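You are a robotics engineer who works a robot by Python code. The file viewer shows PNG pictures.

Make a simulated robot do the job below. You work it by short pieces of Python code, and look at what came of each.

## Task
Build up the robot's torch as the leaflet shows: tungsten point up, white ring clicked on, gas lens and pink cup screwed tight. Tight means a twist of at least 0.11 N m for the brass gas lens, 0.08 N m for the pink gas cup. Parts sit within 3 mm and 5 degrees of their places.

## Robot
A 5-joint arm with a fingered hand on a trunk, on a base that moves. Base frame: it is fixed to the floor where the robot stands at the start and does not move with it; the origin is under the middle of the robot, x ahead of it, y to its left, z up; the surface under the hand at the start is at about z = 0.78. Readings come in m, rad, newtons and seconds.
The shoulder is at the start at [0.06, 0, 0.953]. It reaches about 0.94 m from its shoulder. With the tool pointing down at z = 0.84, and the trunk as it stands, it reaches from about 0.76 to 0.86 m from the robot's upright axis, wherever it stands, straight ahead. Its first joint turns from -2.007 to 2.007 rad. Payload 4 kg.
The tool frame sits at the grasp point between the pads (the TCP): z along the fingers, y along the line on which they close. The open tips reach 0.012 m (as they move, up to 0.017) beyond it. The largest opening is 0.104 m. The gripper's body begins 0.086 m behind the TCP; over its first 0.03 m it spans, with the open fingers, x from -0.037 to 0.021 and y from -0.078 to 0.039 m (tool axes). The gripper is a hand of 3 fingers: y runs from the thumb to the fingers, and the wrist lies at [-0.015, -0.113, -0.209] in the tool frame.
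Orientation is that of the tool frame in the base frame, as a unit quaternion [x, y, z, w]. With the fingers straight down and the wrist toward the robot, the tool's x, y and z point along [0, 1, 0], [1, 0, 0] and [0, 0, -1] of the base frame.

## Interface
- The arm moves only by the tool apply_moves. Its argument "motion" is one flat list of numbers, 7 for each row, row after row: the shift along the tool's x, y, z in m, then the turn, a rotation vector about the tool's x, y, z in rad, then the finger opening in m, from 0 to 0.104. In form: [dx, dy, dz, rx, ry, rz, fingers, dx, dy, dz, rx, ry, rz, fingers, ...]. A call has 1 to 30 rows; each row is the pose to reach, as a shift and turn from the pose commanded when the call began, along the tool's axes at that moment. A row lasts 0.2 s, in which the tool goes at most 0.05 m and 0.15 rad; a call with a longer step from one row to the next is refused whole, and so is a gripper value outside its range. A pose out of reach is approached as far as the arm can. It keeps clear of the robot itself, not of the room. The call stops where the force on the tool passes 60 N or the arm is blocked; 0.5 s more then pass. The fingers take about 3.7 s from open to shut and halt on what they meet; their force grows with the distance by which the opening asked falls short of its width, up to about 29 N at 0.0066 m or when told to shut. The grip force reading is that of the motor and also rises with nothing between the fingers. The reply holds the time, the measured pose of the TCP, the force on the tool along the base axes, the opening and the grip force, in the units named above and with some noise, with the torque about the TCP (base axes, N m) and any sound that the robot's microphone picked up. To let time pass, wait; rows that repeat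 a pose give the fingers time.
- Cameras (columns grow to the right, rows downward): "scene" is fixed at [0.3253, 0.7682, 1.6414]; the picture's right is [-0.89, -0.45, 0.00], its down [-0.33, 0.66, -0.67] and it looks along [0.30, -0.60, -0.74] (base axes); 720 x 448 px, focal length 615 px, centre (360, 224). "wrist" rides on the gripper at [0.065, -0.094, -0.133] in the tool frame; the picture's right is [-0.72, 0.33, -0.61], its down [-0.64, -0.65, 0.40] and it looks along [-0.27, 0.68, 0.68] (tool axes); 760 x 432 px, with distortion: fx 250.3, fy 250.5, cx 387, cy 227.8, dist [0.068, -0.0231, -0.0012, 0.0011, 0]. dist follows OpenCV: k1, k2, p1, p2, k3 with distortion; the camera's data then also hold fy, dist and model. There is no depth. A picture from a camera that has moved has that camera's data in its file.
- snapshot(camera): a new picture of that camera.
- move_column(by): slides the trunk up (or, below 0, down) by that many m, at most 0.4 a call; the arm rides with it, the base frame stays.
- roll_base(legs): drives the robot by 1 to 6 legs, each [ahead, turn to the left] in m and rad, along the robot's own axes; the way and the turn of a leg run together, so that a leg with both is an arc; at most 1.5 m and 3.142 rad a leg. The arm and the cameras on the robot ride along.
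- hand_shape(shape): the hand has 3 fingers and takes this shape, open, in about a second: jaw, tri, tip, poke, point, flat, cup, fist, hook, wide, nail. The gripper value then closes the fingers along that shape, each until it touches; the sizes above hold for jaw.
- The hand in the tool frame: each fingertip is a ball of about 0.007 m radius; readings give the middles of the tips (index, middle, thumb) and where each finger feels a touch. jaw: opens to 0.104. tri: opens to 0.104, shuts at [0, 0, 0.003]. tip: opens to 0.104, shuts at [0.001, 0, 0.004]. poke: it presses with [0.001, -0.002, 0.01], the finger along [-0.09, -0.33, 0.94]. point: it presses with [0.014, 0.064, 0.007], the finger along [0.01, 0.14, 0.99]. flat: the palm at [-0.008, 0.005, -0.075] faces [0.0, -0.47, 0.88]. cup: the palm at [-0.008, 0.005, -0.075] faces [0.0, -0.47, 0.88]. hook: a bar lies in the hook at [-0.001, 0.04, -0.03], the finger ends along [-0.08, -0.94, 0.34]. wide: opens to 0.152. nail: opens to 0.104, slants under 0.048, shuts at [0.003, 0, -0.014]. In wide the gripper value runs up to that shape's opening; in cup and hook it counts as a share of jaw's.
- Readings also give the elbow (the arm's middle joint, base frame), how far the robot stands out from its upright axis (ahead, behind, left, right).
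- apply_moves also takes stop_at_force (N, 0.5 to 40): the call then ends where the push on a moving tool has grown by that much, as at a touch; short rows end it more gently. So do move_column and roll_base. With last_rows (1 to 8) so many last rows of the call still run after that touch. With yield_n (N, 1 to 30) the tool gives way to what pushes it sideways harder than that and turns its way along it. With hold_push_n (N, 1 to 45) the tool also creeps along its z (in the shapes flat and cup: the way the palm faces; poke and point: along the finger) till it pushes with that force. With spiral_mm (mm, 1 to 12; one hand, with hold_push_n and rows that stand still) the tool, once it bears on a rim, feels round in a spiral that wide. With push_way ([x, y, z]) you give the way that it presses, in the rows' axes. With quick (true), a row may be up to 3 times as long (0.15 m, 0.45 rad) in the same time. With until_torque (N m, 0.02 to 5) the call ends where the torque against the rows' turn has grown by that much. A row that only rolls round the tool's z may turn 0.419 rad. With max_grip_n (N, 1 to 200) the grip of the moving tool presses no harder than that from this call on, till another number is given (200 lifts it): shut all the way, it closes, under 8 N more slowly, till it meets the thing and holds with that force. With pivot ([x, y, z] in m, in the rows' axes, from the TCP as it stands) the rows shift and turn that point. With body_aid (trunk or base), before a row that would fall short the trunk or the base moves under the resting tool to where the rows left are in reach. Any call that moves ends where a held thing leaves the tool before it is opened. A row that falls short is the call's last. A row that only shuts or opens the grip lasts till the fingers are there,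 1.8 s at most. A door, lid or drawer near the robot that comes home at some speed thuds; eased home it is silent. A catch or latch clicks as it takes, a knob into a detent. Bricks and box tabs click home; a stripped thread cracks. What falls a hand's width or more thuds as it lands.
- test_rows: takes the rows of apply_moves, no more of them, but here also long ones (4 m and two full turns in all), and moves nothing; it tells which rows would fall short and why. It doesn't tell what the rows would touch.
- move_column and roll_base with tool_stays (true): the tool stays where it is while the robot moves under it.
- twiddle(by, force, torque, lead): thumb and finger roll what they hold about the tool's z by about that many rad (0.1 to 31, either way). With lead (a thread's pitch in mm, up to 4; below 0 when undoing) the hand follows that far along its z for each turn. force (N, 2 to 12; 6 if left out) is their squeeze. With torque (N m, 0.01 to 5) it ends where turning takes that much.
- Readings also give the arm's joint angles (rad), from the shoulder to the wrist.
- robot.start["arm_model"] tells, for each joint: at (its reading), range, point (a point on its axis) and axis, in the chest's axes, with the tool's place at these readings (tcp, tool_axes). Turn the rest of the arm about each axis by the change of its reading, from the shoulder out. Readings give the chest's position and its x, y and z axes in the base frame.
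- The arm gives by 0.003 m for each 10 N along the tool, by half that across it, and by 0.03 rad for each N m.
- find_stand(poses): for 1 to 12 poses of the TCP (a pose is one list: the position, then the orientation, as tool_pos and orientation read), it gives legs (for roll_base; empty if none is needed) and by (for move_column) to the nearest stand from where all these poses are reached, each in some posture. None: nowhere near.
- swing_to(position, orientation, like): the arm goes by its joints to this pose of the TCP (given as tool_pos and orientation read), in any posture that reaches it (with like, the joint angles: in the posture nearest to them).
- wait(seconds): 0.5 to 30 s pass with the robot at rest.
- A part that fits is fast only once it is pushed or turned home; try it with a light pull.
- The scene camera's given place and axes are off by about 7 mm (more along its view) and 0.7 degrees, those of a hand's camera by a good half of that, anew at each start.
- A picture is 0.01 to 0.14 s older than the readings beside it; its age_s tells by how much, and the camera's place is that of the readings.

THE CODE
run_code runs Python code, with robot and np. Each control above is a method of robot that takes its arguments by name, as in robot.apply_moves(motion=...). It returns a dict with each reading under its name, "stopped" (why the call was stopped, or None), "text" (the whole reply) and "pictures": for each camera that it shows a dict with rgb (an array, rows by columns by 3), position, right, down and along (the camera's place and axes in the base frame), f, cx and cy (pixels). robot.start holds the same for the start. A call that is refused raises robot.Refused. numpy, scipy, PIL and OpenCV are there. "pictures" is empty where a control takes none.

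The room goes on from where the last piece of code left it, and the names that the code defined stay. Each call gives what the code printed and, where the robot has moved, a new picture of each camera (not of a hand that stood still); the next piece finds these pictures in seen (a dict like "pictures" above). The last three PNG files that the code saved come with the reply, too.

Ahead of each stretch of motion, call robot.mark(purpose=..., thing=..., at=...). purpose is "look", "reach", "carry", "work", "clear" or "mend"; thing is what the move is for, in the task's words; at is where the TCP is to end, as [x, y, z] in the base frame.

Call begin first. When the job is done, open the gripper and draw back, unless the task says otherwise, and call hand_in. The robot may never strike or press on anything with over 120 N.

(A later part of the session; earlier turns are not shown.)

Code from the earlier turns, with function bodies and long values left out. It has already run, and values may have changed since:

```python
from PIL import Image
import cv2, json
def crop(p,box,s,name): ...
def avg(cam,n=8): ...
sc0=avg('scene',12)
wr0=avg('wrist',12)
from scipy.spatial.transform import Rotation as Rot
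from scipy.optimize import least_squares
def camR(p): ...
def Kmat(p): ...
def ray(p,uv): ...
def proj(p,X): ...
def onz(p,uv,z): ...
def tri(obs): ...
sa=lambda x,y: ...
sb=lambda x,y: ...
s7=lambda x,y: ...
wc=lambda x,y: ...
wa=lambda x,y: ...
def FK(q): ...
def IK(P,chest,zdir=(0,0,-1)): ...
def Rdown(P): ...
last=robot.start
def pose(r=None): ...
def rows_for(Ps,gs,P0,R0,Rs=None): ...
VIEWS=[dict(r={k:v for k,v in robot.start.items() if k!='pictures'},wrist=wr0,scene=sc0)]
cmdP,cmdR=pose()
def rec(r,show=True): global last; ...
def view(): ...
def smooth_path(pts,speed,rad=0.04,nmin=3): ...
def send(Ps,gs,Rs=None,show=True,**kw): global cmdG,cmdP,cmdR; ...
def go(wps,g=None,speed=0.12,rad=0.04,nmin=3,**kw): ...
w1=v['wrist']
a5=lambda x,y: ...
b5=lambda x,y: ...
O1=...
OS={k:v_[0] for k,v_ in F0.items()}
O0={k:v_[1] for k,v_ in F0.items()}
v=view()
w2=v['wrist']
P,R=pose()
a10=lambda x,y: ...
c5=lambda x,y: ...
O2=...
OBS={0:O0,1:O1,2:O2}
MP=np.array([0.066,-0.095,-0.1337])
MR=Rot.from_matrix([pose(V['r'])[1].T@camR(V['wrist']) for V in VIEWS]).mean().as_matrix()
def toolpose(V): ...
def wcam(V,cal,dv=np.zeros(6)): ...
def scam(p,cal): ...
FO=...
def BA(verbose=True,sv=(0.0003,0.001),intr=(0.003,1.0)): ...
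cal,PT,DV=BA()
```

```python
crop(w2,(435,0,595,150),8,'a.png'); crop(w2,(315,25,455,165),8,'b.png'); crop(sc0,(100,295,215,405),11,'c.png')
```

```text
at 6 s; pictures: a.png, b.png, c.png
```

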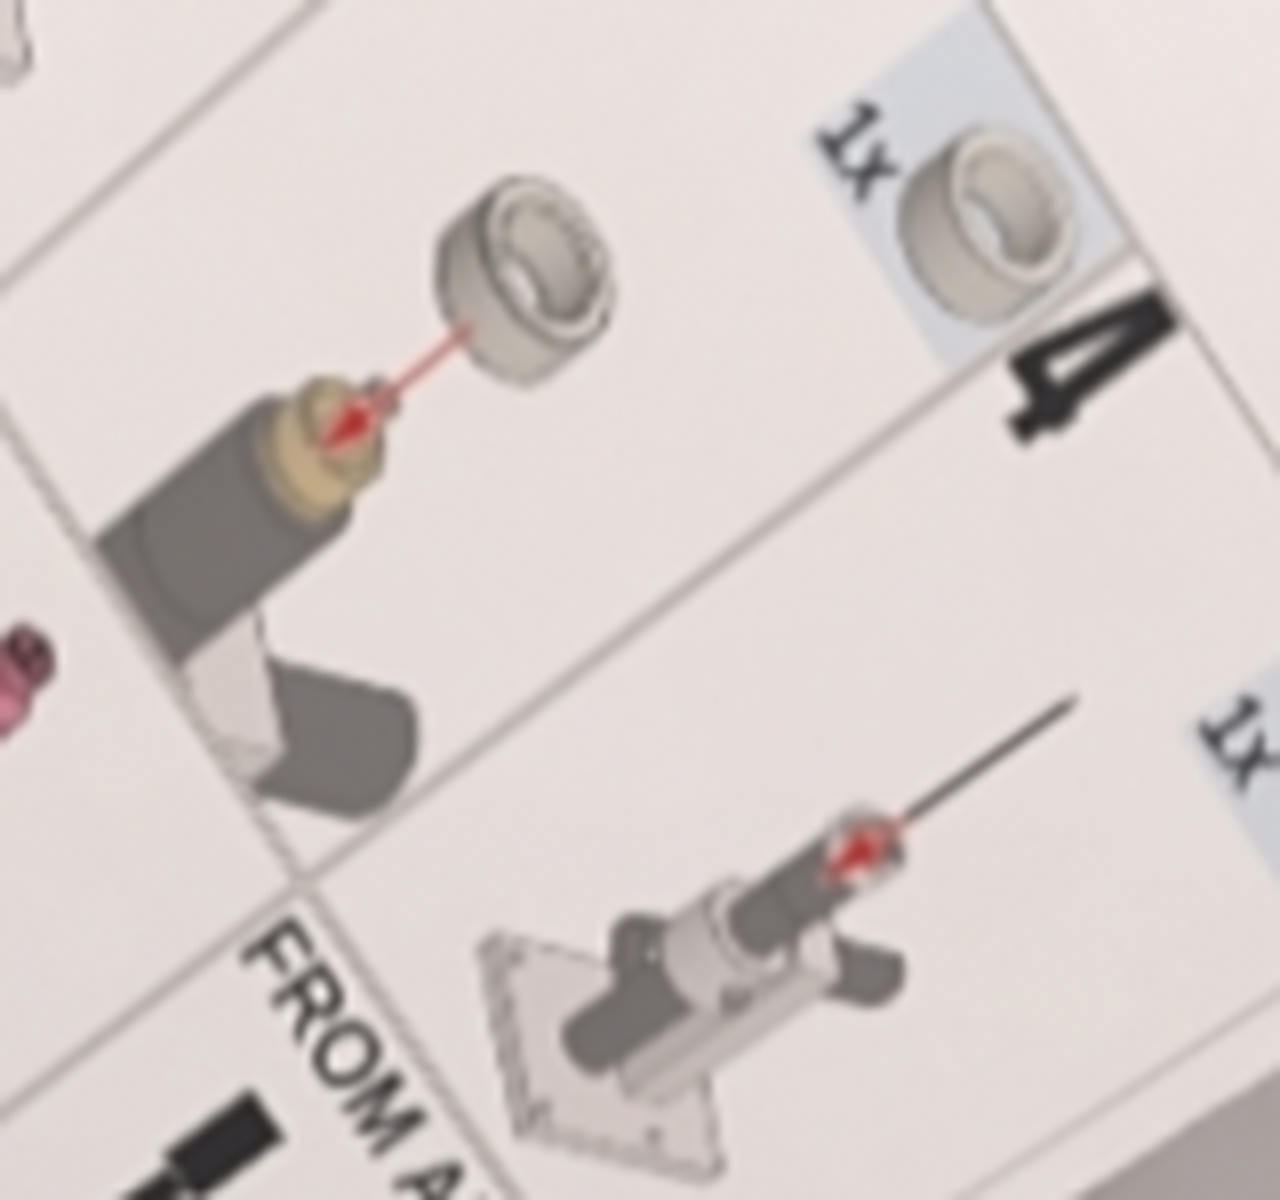

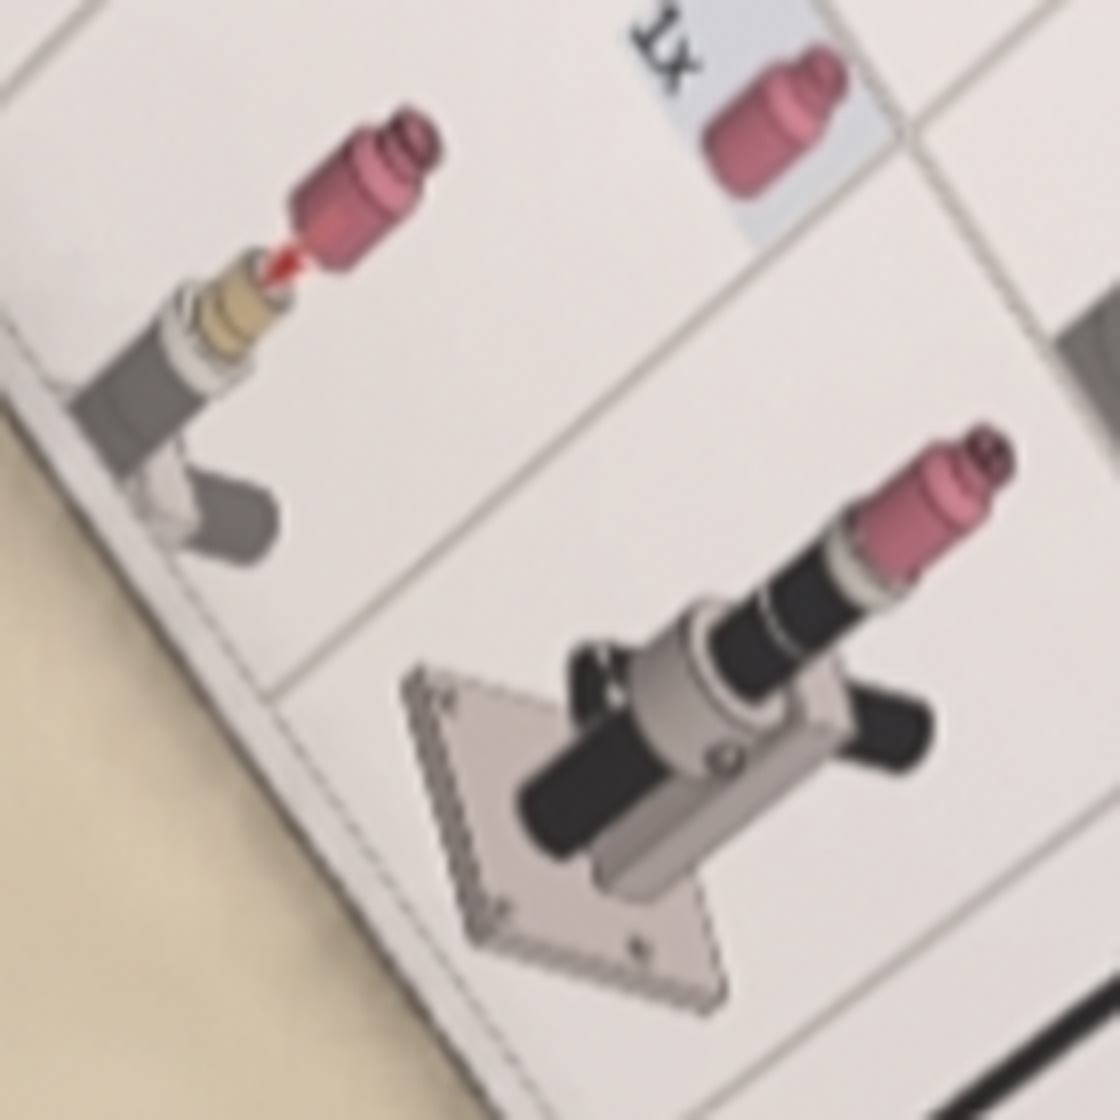

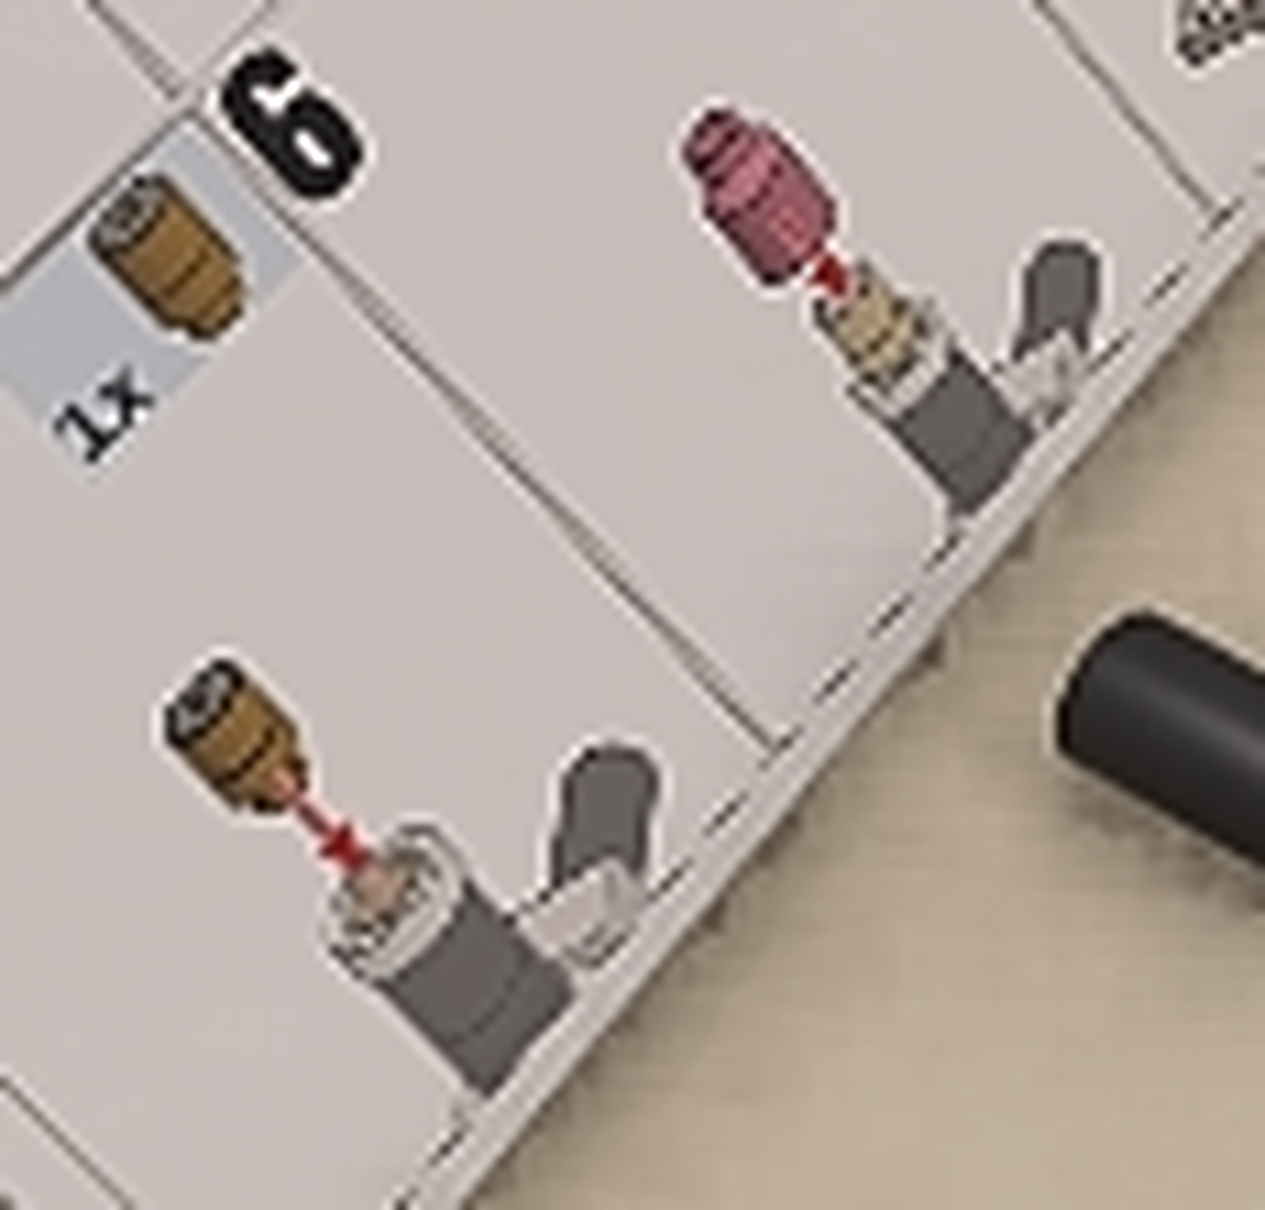

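```python
def sync(V=None):
    global cmdP
    P,R=toolpose(V or VIEWS[-1]); print('tool',P,'vs cmd mm',(P-cmdP)*1e3,'z',R[:,2]); cmdP=P
def circ(c,r,n=48,ax=(0,0,1)):
    ax=np.array(ax,float);ax/=np.linalg.norm(ax);a=np.cross(ax,[0,1,0]);a/=np.linalg.norm(a);b=np.cross(ax,a)
    t=np.linspace(0,2*np.pi,n); return np.array(c)+r*(np.outer(np.cos(t),a)+np.outer(np.sin(t),b))
from PIL import ImageDraw
def over(c,box,s,name,curves=(),pts=(),gamma=1.0):
    a=c['rgb'] if gamma==1 else (255*((c['rgbf'] if c.get('rgbf') is not None else c['rgb'])/255.)**gamma).astype(np.uint8)
    im=Image.fromarray(a).crop(box); im=im.resize((int(im.width*s),int(im.height*s)),Image.BICUBIC); d=ImageDraw.Draw(im)
    for C in curves:
        uv=(proj(c,C)-box[:2])*s; d.line([tuple(u) for u in uv],fill=(0,255,0),width=1)
    for X in pts:
        u=((proj(c,X)-box[:2])*s)[0]; d.line([u[0]-6,u[1],u[0]+6,u[1]],fill=(255,0,0)); d.line([u[0],u[1]-6,u[0],u[1]+6],fill=(255,0,0))
    im.save(name)
def tips(V):
    P,R=toolpose(V); return [P+R@np.array(V['r']['fingertips'][i]) for i in (0,2)]
def balls(V,c,r=0.007): return [circ(t,r,ax=t-c['position']) for t in tips(V)]
def boxat(c,X,h,w=None):
    u=proj(c,X)[0]; w=w or h; return (int(u[0])-w,int(u[1])-h,int(u[0])+w,int(u[1])+h)
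sync()
T=PT['collet'].copy(); T[2]=0.833; T-=Rdown(T)@np.array([0.0004,0,0])
go([T],speed=0.04)
v=view(); sync(); w=wcam(v,cal); s=scam(v['scene'],cal)
C=PT['collet']; cv=[circ(C,0.0037),circ(C-[0,0,0.034],0.0037)]
over(w,(330,230,430,330),12,'a.png',cv+balls(v,w),tips(v)); over(s,boxat(s,C,35),14,'b.png',cv+balls(v,s),tips(v))
```

```text
tool [0.6136 0.185  0.8644] vs cmd mm [ 0.6404  1.4681 -0.5761] z [ 0.0034  0.0014 -1.    ]
time_s: 6.7
tool_pos: [0.6096, 0.1849, 0.8336]
orientation: [0.596, 0.803, 0.001, 0.0]
wrist_force: [-0.5, -0.1, 0.5]
ft_torque: [-0.03, -0.04, 0.01]
finger_gap: 0.0211
grip_force: 0.0
shape: tip
fingertips: [[0.0006, 0.018, 0.0038], [-0.0098, -0.0031, -0.0471], [-0.0001, -0.0186, 0.0032]]
joint angles: [-0.297, 0.424, 0.0, 1.862, 0.0, 0.208, 0.002]
joints allow a turn about the tool's z of: [0.0, 0.0]
chest position: [-0.0002, -0.0005, 0.9534] 

cmd [0.611  0.1834 0.833 ] err mm [-1.4205  1.5145  0.6   ] rot err [-0.0016  0.0012  0.0013]
view 3
tool [0.6101 0.1826 0.8338] vs cmd mm [-0.9401 -0.7582  0.8462] z [ 0.0014  0.0003 -1.    ]
at 7 s; pictures: scene, wrist, a.png, b.png
```

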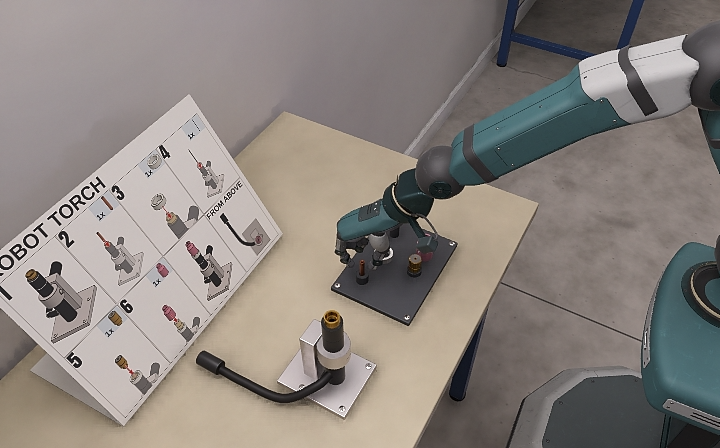

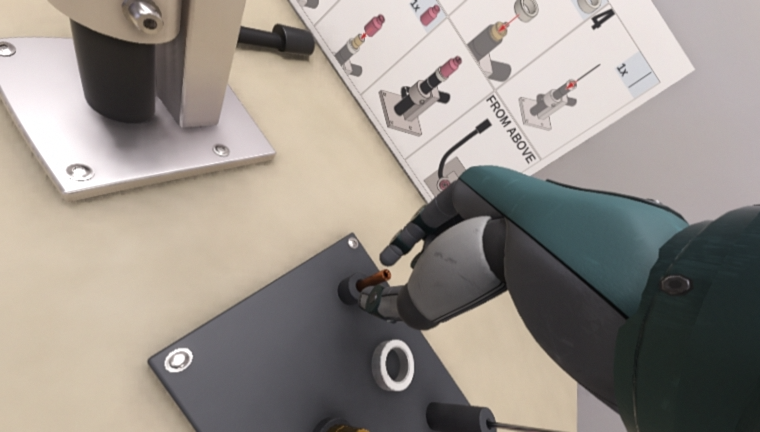

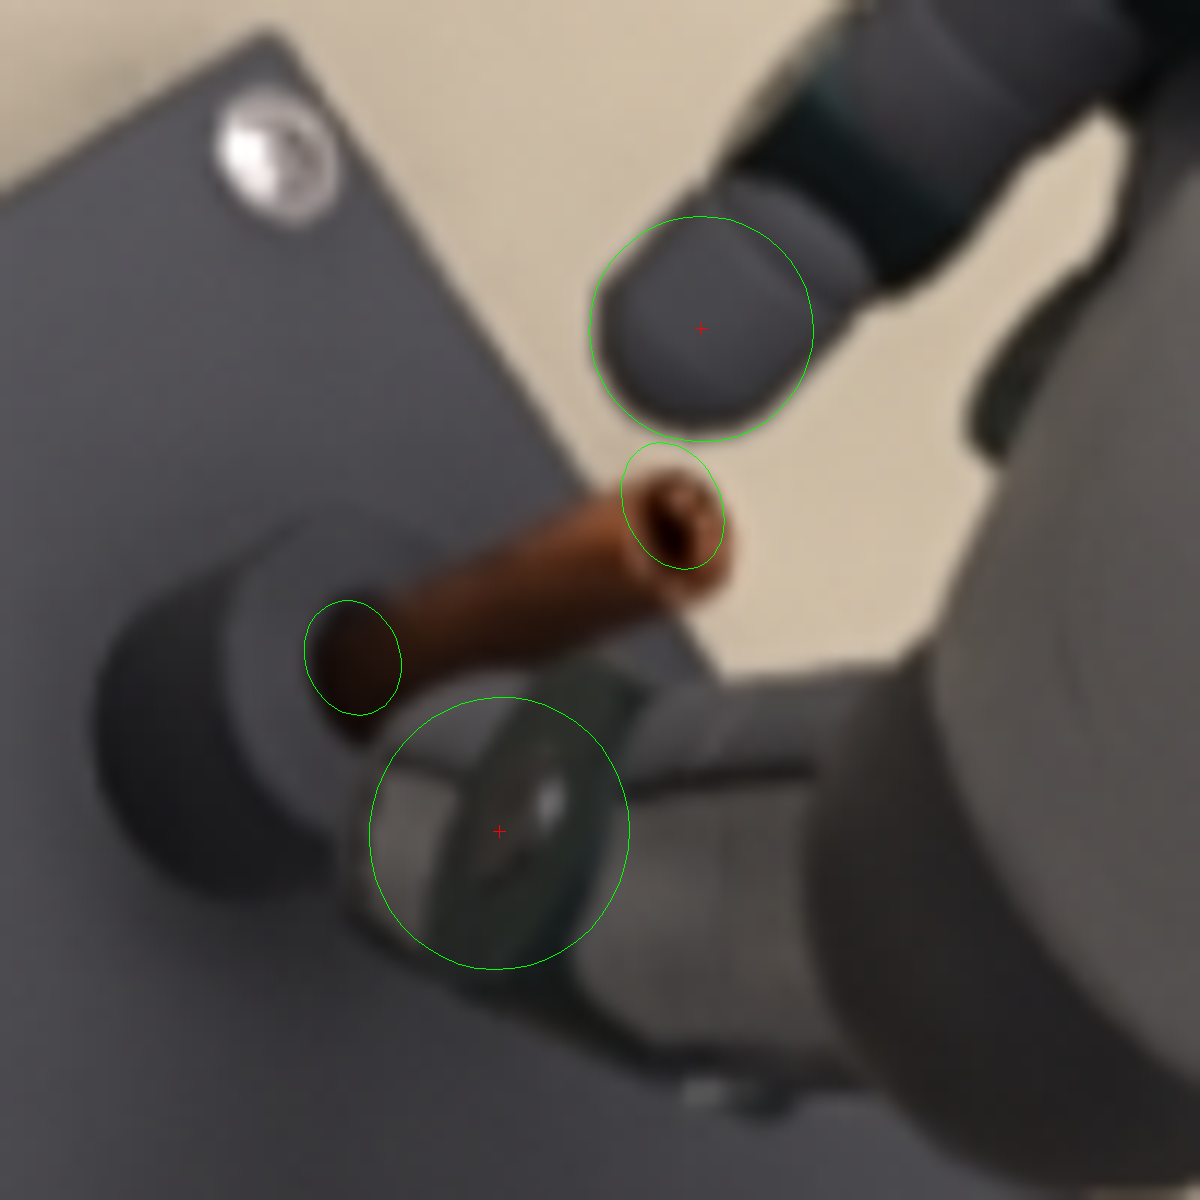

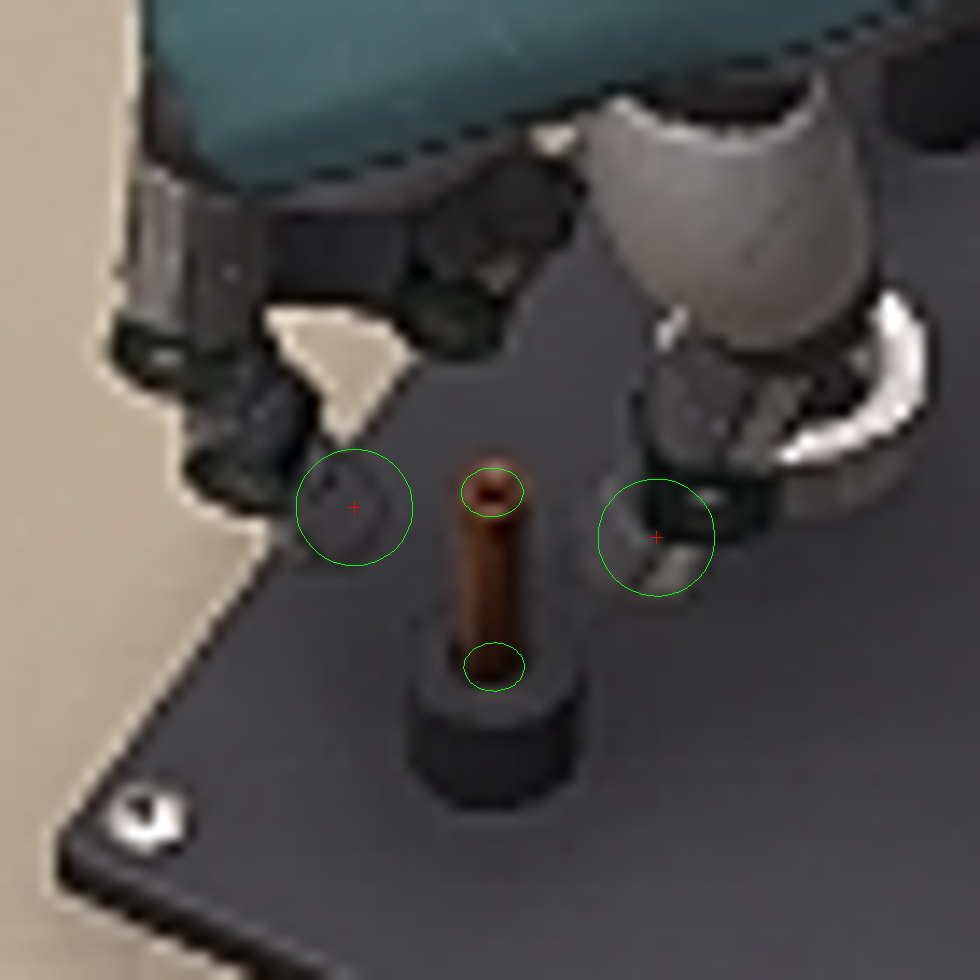

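```python
from scipy.ndimage import map_coordinates, gaussian_filter
LC={'a':[(sc0,(756/4,80+57/4)),(wr0,(60+1308/4,297/4)),(w1,(555.5,151)),(w2,(658.5,92.5))],
    'b':[(sc0,(1132/4,80+613/4)),(wr0,(60+903/4,770/4))],
    'c':[(sc0,(497/4,80+1382/4)),(wr0,(60+70/4,55/4)),(w1,(30+1037/5,40+57/5))]}
def cc(p):
    for V in VIEWS:
        if V['wrist'] is p: return wcam(V,cal)
    return scam(p,cal)
LP={k:tri([(cc(p),uv) for p,uv in o]) for k,o in LC.items()}; print(LP)
La,Lb,Lc=[LP[k][0] for k in 'abc']; e1=(Lc-Lb)/np.linalg.norm(Lc-Lb); Ln=np.cross(e1,La-Lb); Ln/=np.linalg.norm(Ln); e2=np.cross(Ln,e1)
def gray(c):
    a=c['rgbf'] if c.get('rgbf') is not None else c['rgb']; return np.asarray(a,float)@[0.3,0.55,0.15]
def rect(c,X,a,b,n,st,G=None):
    g=(np.arange(-n,n+1))*st; U,W=np.meshgrid(g,g); Pp=X+U.reshape(-1,1)*a+W.reshape(-1,1)*b
    if (((Pp-c['position'])@c['along'])<0.02).any(): return None
    uv=proj(c,Pp)-0.5; G=gray(c) if G is None else G
    if uv.min()<0 or uv[:,0].max()>G.shape[1]-1 or uv[:,1].max()>G.shape[0]-1: return None
    return cv2.remap(G.astype(np.float32),uv[:,0].reshape(U.shape).astype(np.float32),uv[:,1].reshape(U.shape).astype(np.float32),cv2.INTER_CUBIC)
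def match(X,a,b,cr,c,n,st,Gr,G,m=10,blur=2.0):
    A=rect(cr,X,a,b,n,st,Gr); B=rect(c,X,a,b,n+m,st,G)
    if A is None or B is None: return None,0
    A=gaussian_filter(A,blur);B=gaussian_filter(B,blur); k=int(2*blur); A=A[k:-k,k:-k];B=B[k:-k,k:-k]
    Rr=cv2.matchTemplate(B,A,cv2.TM_CCOEFF_NORMED); j,i=np.unravel_index(Rr.argmax(),Rr.shape)
    if min(i,j)<1 or max(i,j)>2*m-1: return None,0
    Z=Rr[j-1:j+2,i-1:i+2]; g=np.array([Z[1,2]-Z[1,0],Z[2,1]-Z[0,1]])/2
    H=np.array([[Z[1,2]-2*Z[1,1]+Z[1,0],(Z[2,2]+Z[0,0]-Z[0,2]-Z[2,0])/4],[0,Z[2,1]-2*Z[1,1]+Z[0,1]]]);H[1,0]=H[0,1]
    ev=np.linalg.eigvalsh(-H)
    if ev[0]<0.15*ev[1]: return None,0
    d=np.array([i-m,j-m])-np.linalg.solve(H,g)
    return proj(c,X+st*(d[0]*a+d[1]*b))[0],Rr.max()
def camv(i): return wcam(VIEWS[i],cal,DV.get(i,np.zeros(6)))
LF={}
for iu,u in enumerate(np.arange(0.025,0.40,0.035)):
    for iw,w_ in enumerate(np.arange(0.025,0.27,0.035)): LF[f'L{iu}_{iw}']=Lb+u*e1+w_*e2
LREF={}
def addview(i,thr=0.9):
    c=scam(sc0,cal) if i=='s' else camv(i); G=gray(c); o=OS if i=='s' else OBS.setdefault(i,{}); Gs={}; n=0
    for k,(ri,uv) in LREF.items():
        if ri==i: o[k]=tuple(uv); continue
        cr=camv(ri); Gs.setdefault(ri,None)
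        if Gs[ri] is None: Gs[ri]=gray(cr)
        oo,vv=ray(cr,uv); X0=PT.get(k,LF[k]); X=oo+vv*((X0-oo)@Ln)/(vv@Ln)
        u,q=match(X,e1,e2,cr,c,22,0.001,Gs[ri],G,m=7)
        if q>thr: o[k]=tuple(u); n+=1
    got=[]
    if i!='s':
      for k in ['s1','s2','s3','s4','t1','t2','t3']:
        if k in o: continue
        cand=[j for j in OBS if j!=i and k in OBS[j] and j in MAN]; X0=PT[k]; un=lambda x:x/np.linalg.norm(x)
        ri=max(cand,key=lambda j:un(camv(j)['position']-X0)@un(c['position']-X0)); cr=camv(ri); X=onz(cr,OBS[ri][k],X0[2])
        u,q=match(X,np.array([1.,0,0]),np.array([0,1.,0]),cr,c,20,0.0005,gray(cr),G,m=8)
        if q>0.88: o[k]=tuple(u); got.append(k)
    print('view',i,'leaflet',n,got)
MAN=[0,1,2]
for k,X in LF.items():
    for ri in [2,1]:
        c=camv(ri); A=rect(c,X,e1,e2,22,0.001); uv=proj(c,X)[0]
        if A is not None and A.std()>10 and not (uv[0]>360 and uv[1]>150): LREF[k]=(ri,uv); break
print(len(LREF))
OBS[3]={'collet':(330+676/12,230+536/12)}
for i in [0,1,2,3,'s']: addview(i)
cal,PT,DV=BA(sv=(0.0008,0.002))
def vtool(i):
    c=camv(i); c0=wcam(VIEWS[i],cal); P,R=toolpose(VIEWS[i]); Q=camR(c)@camR(c0).T
    return c['position']+Q@(P-c0['position']),Q@R
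def cmp():
  for i in OBS:
    r=VIEWS[i]['r']; P,R=vtool(i); print(i,P,'z',R[:,2][:2],'cam',((toolpose(VIEWS[i])[0]-P)*1e3).round(1),'read',((r['tool_pos']-P)*1e3).round(1),'fk',((FK(r['joint angles'])[0]+r['chest position']-P)*1e3).round(1))
cmp()
P,R=vtool(3); print('collet in tool',R.T@(PT['collet']-P))
```

```text
{'a': (array([0.9429, 0.1434, 1.0441]), [0.0011, 0.0007, 0.001, 0.0005]), 'b': (array([0.7916, 0.15  , 0.786 ]), [0.0, 0.0]), 'c': (array([0.8064, 0.5704, 0.7837]), [0.0004, 0.0004, 0.0007])}
54
view 0 leaflet 34 []
view 1 leaflet 26 []
view 2 leaflet 1 []
view 3 leaflet 23 ['s1', 's4', 't3']
view s leaflet 51 []
0 rms 0.15 {'p3': array([-1., -0.])}
1 rms 0.13 {'p3': array([0.8, 0. ])}
2 rms 0.1 {}
3 rms 0.04 {}
s rms 0.11 {}
tip 2 w 0 [ 0.2 -0.4]
tip 0 w 1 [-0.7  0.3]
tip 0 w 0 [0.1 0.6]
tip 0 s 0 [1.3 0.3]
tip 0 s 2 [-0.3 -0.3]
cal [-0.0015  0.001  -0.0006 -0.0033 -0.0006  0.0011  0.0033 -0.0002  0.0051  0.0023  0.0024  0.0082 -0.0015 -0.1136  0.1226  0.0006]
sd [0.0006 0.0008 0.0016 0.0031 0.0024 0.0029 0.0031 0.0025 0.0038 0.0025 0.0032 0.0027 0.0023 0.4152 0.4097 0.0029]
{0: array([ 0.2, -0.1, -0. , -0.6, -0. ,  0.3]), 1: array([-0.1,  0.2,  0.4,  1.8,  0.5,  0. ]), 2: array([-0. ,  0.8, -0.7, -1.6, -0.9, -0.5]), 3: array([-0.2, -0.7,  0.1, -0.1,  0.5,  0.3])}
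collet [0.6097 0.1833 0.837 ] [1.4 0.8 1.6]
cup [0.5347 0.0844 0.8349] [1.3 1.  1.9]
lens [0.5363 0.1272 0.8239] [1.3 0.9 1.9]
nip [0.563  0.3367 0.8681] [1.4 1.1 1.7]
p1 [0.6074 0.3449 0.8882] [1.5 0.9 1.5]
p2 [0.6099 0.3835 0.8872] [1.5 1.  1.6]
p3 [0.5844 0.3461 0.8876] [1.5 1.  1.6]
ring [0.5975 0.1198 0.7989] [1.4 0.9 1.9]
s1 [0.6423 0.2128 0.7888] [1.6 0.8 1.8]
s2 [0.6321 0.0304 0.7889] [1.6 1.1 1.8]
s3 [0.4996 0.0378 0.7888] [1.3 1.1 1.8]
s4 [0.51   0.2201 0.7888] [1.3 0.9 1.8]
t1 [0.5273 0.3287 0.7877] [1.4 1.  1.8]
t2 [0.532  0.4092 0.7879] [1.5 1.2 1.8]
t3 [0.5977 0.325  0.7879] [1.5 0.9 1.8]
tc1 [0.5179 0.3197 0.7868] [1.4 1.  1.9]
tc2 [0.6369 0.3143 0.7856] [1.7 1.1 2.3]
torch [0.5645 0.3666 0.9498] [1.4 1.  1.5]
whold [0.6033 0.0629 0.8372] [1.4 1.  1.7]
wtip [0.6028 0.0631 0.9383] [1.3 1.  1.5]
0 [0.5495 0.0223 1.1099] z [-0.0009  0.0065] cam [-0.   0.1 -0.2] read [ 0.3  0.  -0.1] fk [ 0.2  0.5 -0.1]
1 [0.6102 0.1853 0.9696] z [0.0012 0.002 ] cam [-0.4 -0.1  0.3] read [2.1 0.5 0.3] fk [0.2 0.4 1. ]
2 [0.6125 0.1842 0.8644] z [0.0017 0.0006] cam [1.1 0.7 0. ] read [-0.   0.6 -0.1] fk [ 0.3  0.4 -0.2]
3 [0.6104 0.1833 0.834 ] z [0.0018 0.0003] cam [-0.3 -0.7 -0.2] read [-0.8  1.6 -0.4] fk [-0.6  0.4  0.1]
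collet in tool [ 0.0002 -0.0006 -0.003 ]
at 7 s; pictures: none, as the robot has not moved
```

```python
cmdP=vtool(3)[0]
def hold(g,n=1,**kw): return send([cmdP]*n,[g]*n,[cmdR]*n,**kw)
def locate(i=None,verbose=True):
    i=len(VIEWS)-1 if i is None else i; DV[i]=np.zeros(6); addview(i); o=OBS[i]; ks=[k for k in o if k in PT]
    if ks:
        X=np.array([PT[k] for k in ks]);U=np.array([o[k] for k in ks])
        f=lambda d:np.r_[(proj(wcam(VIEWS[i],cal,d),X)-U).ravel()/0.15,d[:3]/0.0008,d[3:]/0.002]
        s=least_squares(f,np.zeros(6),x_scale=1e-3,loss='soft_l1',f_scale=2); DV[i]=s.x
        if verbose: print('dv',(s.x*1e3).round(1),'rms',np.sqrt(np.mean((s.fun[:-6]*0.15)**2)).round(2))
    P,R=vtool(i); print('tool',P,'z',R[:,2],'vs cmd',((P-cmdP)*1e3).round(1)); return P,R
def look():
    global v,w,s,P,R,vi
    v=view(); vi=len(VIEWS)-1; P,R=locate(); w=camv(vi); s=scam(v['scene'],cal)
def tips(V):
    i=[j for j,x in enumerate(VIEWS) if x is V][0]; P,R=vtool(i); return [P+R@np.array(V['r']['fingertips'][i]) for i in (0,2)]
hold(0.0,2,max_grip_n=10)
look()
C=PT['collet']; cv=[circ(C,0.004),circ(C-[0,0,0.034],0.004)]
over(w,(330,230,430,330),12,'a.png',cv+balls(v,w),tips(v),0.7); over(s,boxat(s,C,35),14,'b.png',cv+balls(v,s),tips(v),0.7)
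```

```text
time_s: 8.4
tool_pos: [0.6097, 0.1849, 0.8336]
orientation: [0.596, 0.803, 0.001, 0.0]
wrist_force: [0.5, 0.2, 0.8]
mean force: [0.13, 0.04, 0.23]
ft_torque: [-0.02, 0.03, -0.03]
finger_gap: 0.0044
grip_force: 10.1
shape: tip
fingertips: [[0.0008, 0.008, 0.0044], [-0.0085, -0.0026, -0.0543], [0.0002, -0.0091, 0.0037]]
touch: [[0.0008, 0.0041, 0.0026], -, [0.0, -0.0033, 0.0022]]
joint angles: [-0.297, 0.424, 0.0, 1.862, 0.0, 0.208, 0.002]
joints allow a turn about the tool's z of: [0.0, 0.0]
chest position: [-0.0002, -0.0005, 0.9534] 

cmd [0.6104 0.1833 0.834 ] err mm [-0.6728  1.6115 -0.3975] rot err [-0.0016  0.0012  0.0013]
view 4
view 4 leaflet 23 ['s1', 's4', 't3']
dv [-0.8 -0.3  0.   0.4  0.5  0.3] rms 0.06
tool [0.6099 0.1833 0.8335] z [ 0.0019  0.0005 -1.    ] vs cmd [-0.5  0.1 -0.5]
at 8 s; pictures: scene, wrist, a.png, b.png
```

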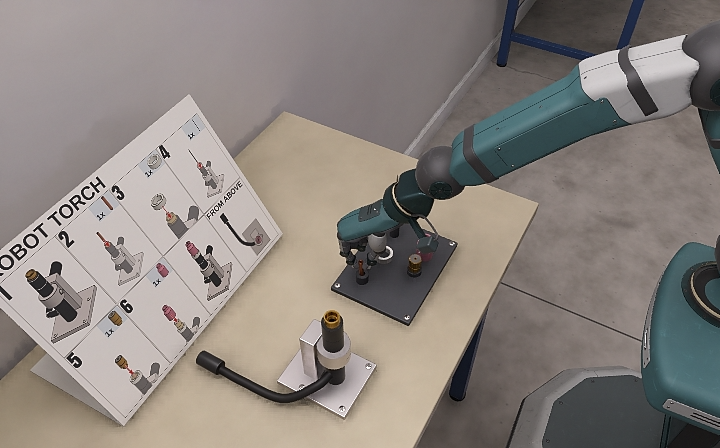

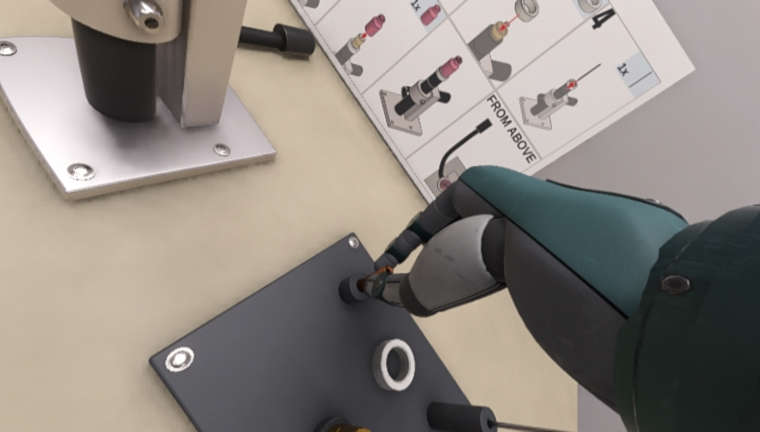

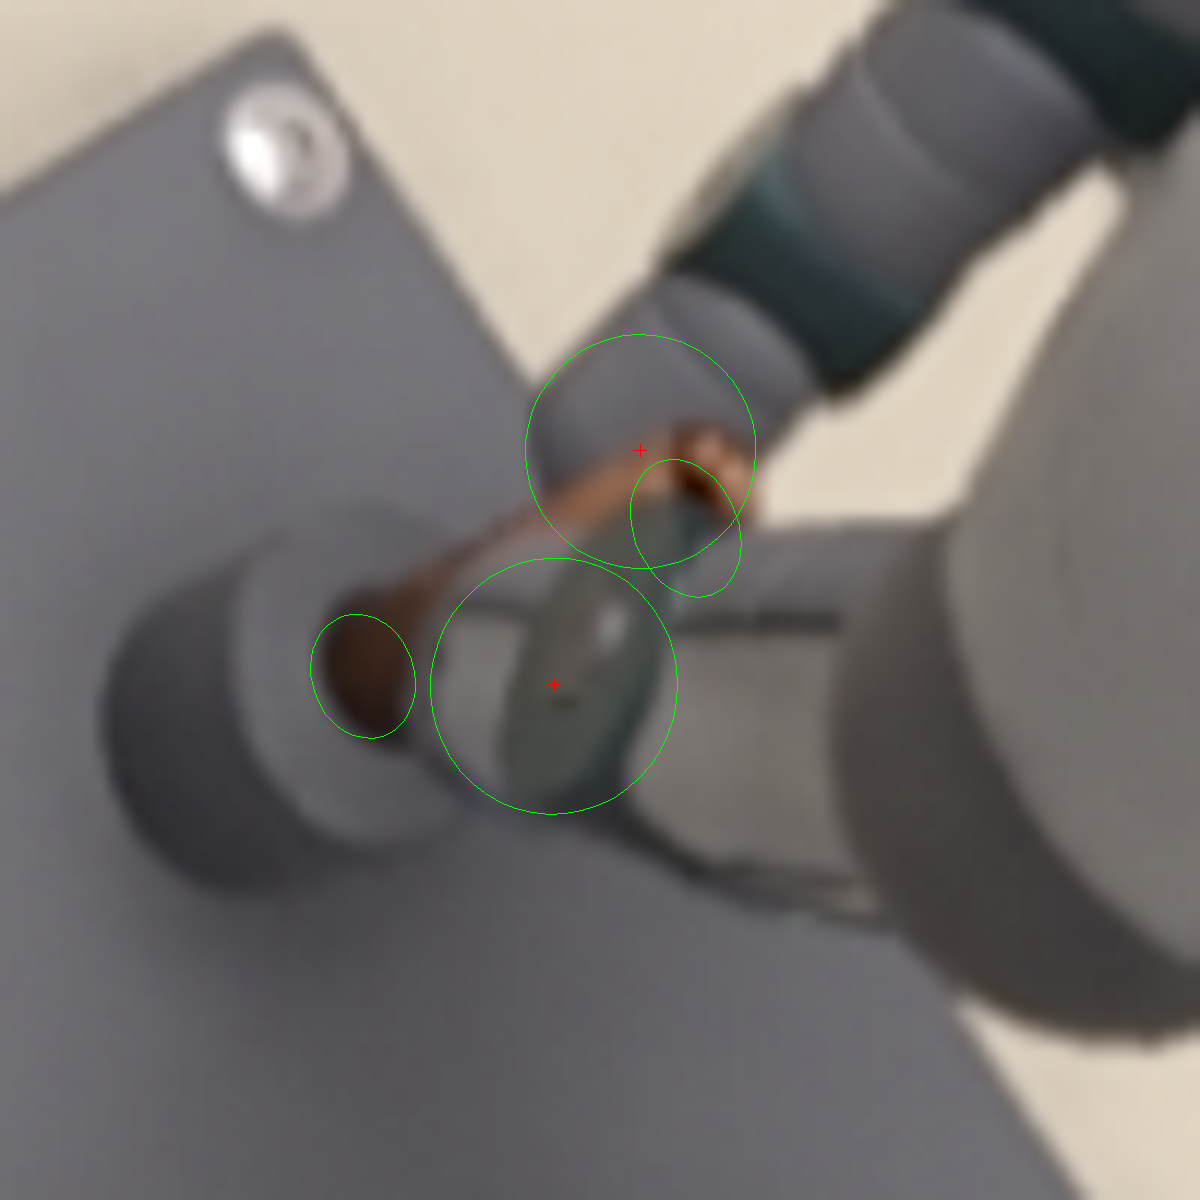

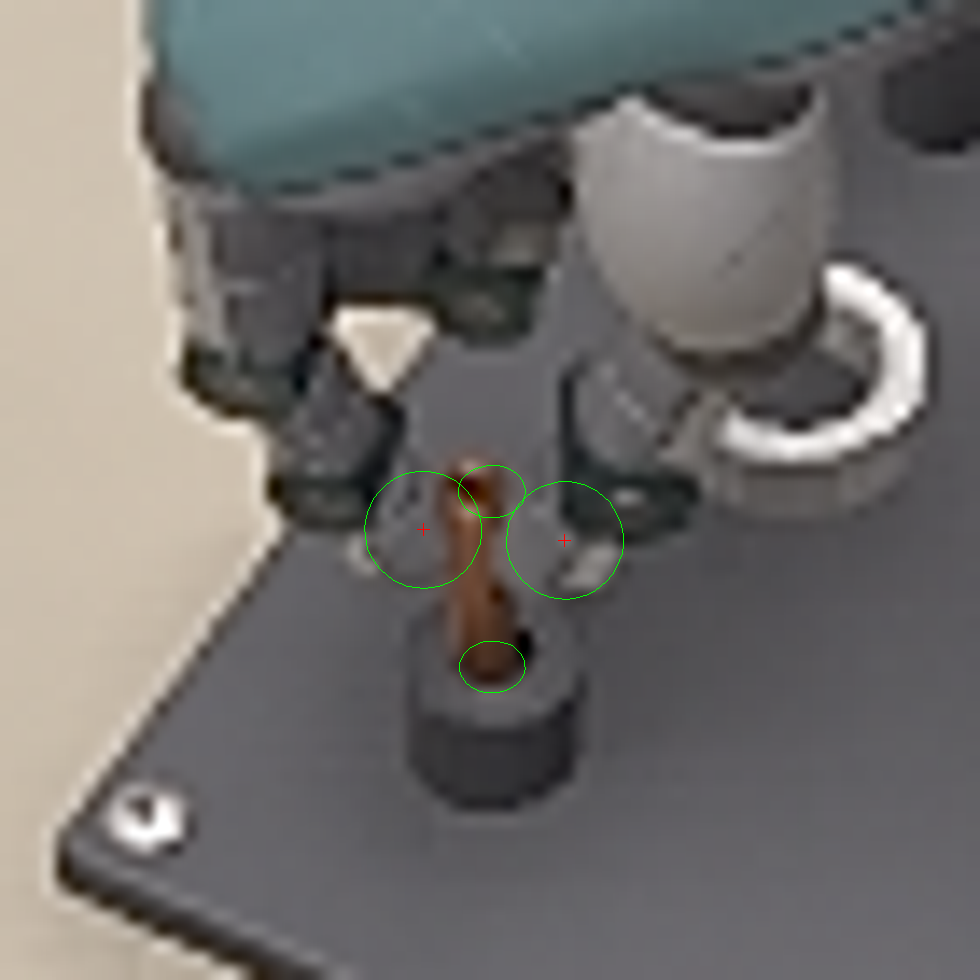

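```python
bx=boxat(s,C,35)
OBS[4]['h1']=(330+702/12,230+490/12); OS['h1']=(bx[0]+472/14,bx[1]+486/14)
HELD=[(4,'h1',(0.0004,0.0007))]
import inspect
def BA(verbose=True,sv=(0.0007,0.0015),intr=(0.002,0.5)):
    names=sorted({k for o in list(OBS.values())+[OS] for k in o if sum(k in oo for oo in list(OBS.values())+[OS])>=2})
    X0=np.array([PT[k] if k in PT else tri([(camv(i),o[k]) for i,o in OBS.items() if k in o]+([(scam(sc0,cal),OS[k])] if k in OS else []))[0] for k in names])
    vi=list(OBS); nv=len(vi); ix={k:i for i,k in enumerate(names)}
    sig=np.r_[[0.003]*3,[0.005]*3,0.005,0.005,0.01,[0.008]*3,intr[0],intr[1],intr[1],intr[0]]
    TP={i:toolpose(VIEWS[i]) for i in vi}
    pre=[]
    for i in vi+['s']:
        o=OS if i=='s' else OBS[i]; ks=[k for k in o if k in ix]; pre.append((ks,[ix[k] for k in ks],np.array([o[k] for k in ks]).reshape(-1,2),np.array([0.15 if k[0]=='L' else 0.3 for k in ks]).reshape(-1,1)))
    def vt(i,cal,dv):
        c=wcam(VIEWS[i],cal,dv[vi.index(i)]); c0=wcam(VIEWS[i],cal); P,R=TP[i]; Q=camR(c)@camR(c0).T
        return c['position']+Q@(P-c0['position']),Q@R,c
    def f(x,rep=False):
        cal=x[:16];dv=x[16:16+6*nv].reshape(-1,6);X=x[16+6*nv:].reshape(-1,3); res=[cal/sig,(dv/np.r_[[sv[0]]*3,[sv[1]]*3]).ravel()]
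        for j,i in enumerate(vi+['s']):
            c=scam(sc0,cal) if i=='s' else wcam(VIEWS[i],cal,dv[j]); ks,ii,U,sg=pre[j]
            if not ks: continue
            e=proj(c,X[ii])-U; res.append((e/sg).ravel())
            if rep: print(i,'rms',np.sqrt((e**2).mean()).round(2),{k:ee.round(1) for k,ee in zip(ks,e) if np.abs(ee).max()>0.6})
        for (i,c,fi,uv,s) in FO:
            P,R,cw=vt(i,cal,dv); cc=cw if c=='w' else scam(sc0,cal)
            e=proj(cc,P+R@np.array(VIEWS[i]['r']['fingertips'][fi]))[0]-uv; res.append(e/s)
            if rep: print('tip',i,c,fi,e.round(1))
        for (i,k,xy) in HELD:
            P,R,cw=vt(i,cal,dv); t=R.T@(X[ix[k]]-P); res.append((t[:2]-xy)/0.0003)
            if rep: print('held',k,t)
        zs=X[[ix[k] for k in('s1','s2','s3','s4')],2]; res.append((zs-zs.mean())/0.0003)
        zs=X[[ix[k] for k in('t1','t2','t3')],2]; res.append((zs-zs.mean())/0.0003)
        return np.concatenate(res)
    x0=np.r_[cal,np.concatenate([DV.get(i,np.zeros(6)) for i in vi]),X0.ravel()]
    f0=f(x0); Sp=np.zeros((len(f0),len(x0)),bool)
    for j in range(len(x0)):
        x=x0.copy();x[j]+=1e-4;Sp[:,j]=f(x)!=f0
    from scipy.optimize._numdiff import approx_derivative,group_columns
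    import scipy.sparse as sp
    Sp=sp.csr_matrix(Sp); gr=group_columns(Sp)
    s=least_squares(f,x0,jac=lambda x:approx_derivative(f,x,method='2-point',abs_step=1e-7,sparsity=(Sp,gr)).toarray(),x_scale='jac',loss='soft_l1',f_scale=2.,max_nfev=25)
    C=np.linalg.pinv(s.jac.T@s.jac); sd=np.sqrt(np.diag(C))
    X=s.x[16+6*nv:].reshape(-1,3); SD=sd[16+6*nv:].reshape(-1,3)
    DVn={i:s.x[16+6*j:22+6*j] for j,i in enumerate(vi)}
    if verbose:
        f(s.x,True); print('cal',s.x[:16]); print('sd',sd[:16])
        for k in names:
            if not k.startswith(('L','p','tc','nip')): print(k,X[ix[k]],(SD[ix[k]]*1e3).round(1))
    return s.x[:16],{k:X[ix[k]] for k in names},DVn
cal,PT,DV=BA(); cmp()
cmdP=vtool(4)[0]
T=PT['torch'].copy()
robot.mark(purpose='carry',thing='copper collet',at=[T[0],T[1],0.965])
go([cmdP+[0,0,0.03],cmdP+[0,0,0.20],(T[0],T[1],1.035),(T[0],T[1],1.008)],speed=0.09,rad=[0.01,0.1,0.03])
look()
over(w,(300,230,430,340),10,'a.png',[circ(T,0.011)],[T],0.7); over(s,boxat(s,T+[0,0,0.03],40),14,'b.png',[circ(T,0.011)]+balls(v,s),tips(v),0.7)
```

```text
0 rms 0.15 {'p3': array([-1., -0.])}
1 rms 0.14 {'t2': array([0.6, 0.1]), 'p3': array([0.9, 0. ])}
2 rms 0.1 {}
3 rms 0.04 {}
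4 rms 0.05 {}
s rms 0.11 {}
tip 2 w 0 [ 0.1 -1. ]
tip 0 w 1 [-0.8  0. ]
tip 0 w 0 [0.  0.4]
tip 0 s 0 [0.8 0.3]
tip 0 s 2 [-0.8 -0.2]
held h1 [ 0.0005  0.0009 -0.0053]
cal [-0.0014  0.0012 -0.0019 -0.0035 -0.0002 -0.      0.0035  0.0001  0.0065  0.0031  0.0031  0.0073 -0.0004  0.0283  0.0439  0.0002]
sd [0.0005 0.0006 0.001  0.0028 0.0021 0.0027 0.0029 0.0022 0.0032 0.0022 0.003  0.0026 0.0015 0.2636 0.2851 0.0019]
collet [0.6087 0.183  0.8381] [0.8 0.6 1. ]
cup [0.5339 0.0842 0.8361] [0.9 0.7 1.3]
h1 [0.6107 0.1839 0.839 ] [0.5 0.5 0.8]
lens [0.5354 0.127  0.8251] [0.8 0.7 1.3]
ring [0.5966 0.1195 0.8001] [0.9 0.7 1.2]
s1 [0.6411 0.2124 0.79  ] [0.9 0.6 1.1]
s2 [0.6311 0.0303 0.7901] [1.1 0.9 1.1]
s3 [0.4989 0.0376 0.79  ] [1.  0.9 1.1]
s4 [0.5092 0.2196 0.79  ] [0.8 0.7 1.1]
t1 [0.5264 0.328  0.7888] [0.9 0.8 1.1]
t2 [0.531  0.4084 0.7889] [1.  1.  1.1]
t3 [0.5967 0.3244 0.7889] [0.9 0.7 1.2]
torch [0.5634 0.3661 0.9505] [1.  0.8 1. ]
whold [0.6023 0.0628 0.8385] [0.9 0.8 1.1]
wtip [0.6018 0.0631 0.9394] [0.8 0.7 1.1]
0 [0.5498 0.0223 1.1098] z [-0.0008  0.0066] cam [-0.3  0.1 -0.1] read [ 0.  0. -0.] fk [-0.   0.5 -0.1]
1 [0.6102 0.1853 0.9696] z [0.0011 0.0019] cam [-0.5 -0.   0.3] read [2.1 0.5 0.3] fk [0.1 0.4 1. ]
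2 [0.6126 0.1841 0.8645] z [0.0017 0.0004] cam [ 1.   0.9 -0.1] read [-0.1  0.7 -0.2] fk [ 0.3  0.5 -0.3]
3 [0.6105 0.1831 0.8341] z [0.0018 0.0003] cam [-0.4 -0.5 -0.3] read [-0.9  1.8 -0.5] fk [-0.7  0.6 -0. ]
4 [0.61   0.1831 0.8337] z [0.0015 0.0004] cam [ 0.1 -0.5  0.1] read [-0.3  1.8 -0.1] fk [-0.3  0.5  0.4]
time_s: 13.0
tool_pos: [0.5621, 0.3661, 1.007]
orientation: [0.465, 0.885, 0.0, -0.001]
wrist_force: [-0.2, 0.8, 0.1]
ft_torque: [0.0, 0.0, 0.0]
finger_gap: 0.0044
grip_force: 10.0
shape: tip
fingertips: [[0.0008, 0.008, 0.0044], [-0.0089, -0.0029, -0.0579], [0.0002, -0.0091, 0.0037]]
touch: [[0.0017, 0.004, 0.0025], -, [-0.0002, -0.0031, 0.0027]]
joint angles: [-0.606, 0.36, 0.0, 1.431, 0.0, 0.705, 0.002]
joints allow a turn about the tool's z of: [0.0, 0.0]
chest position: [-0.0001, -0.0004, 0.9534] 

cmd [0.5634 0.3661 1.008 ] err mm [-1.3218 -0.0277 -1.    ] rot err [0.0009 0.0018 0.0009]
view 5
view 5 leaflet 8 ['s1']
dv [-0.3 -0.2 -2.   0.1 -0.5 -0.2] rms 0.05
tool [0.562  0.3661 1.0077] z [-0.0023 -0.0014 -1.    ] vs cmd [-1.4 -0.  -0.3]
at 13 s; pictures: scene, wrist, a.png, b.png
```

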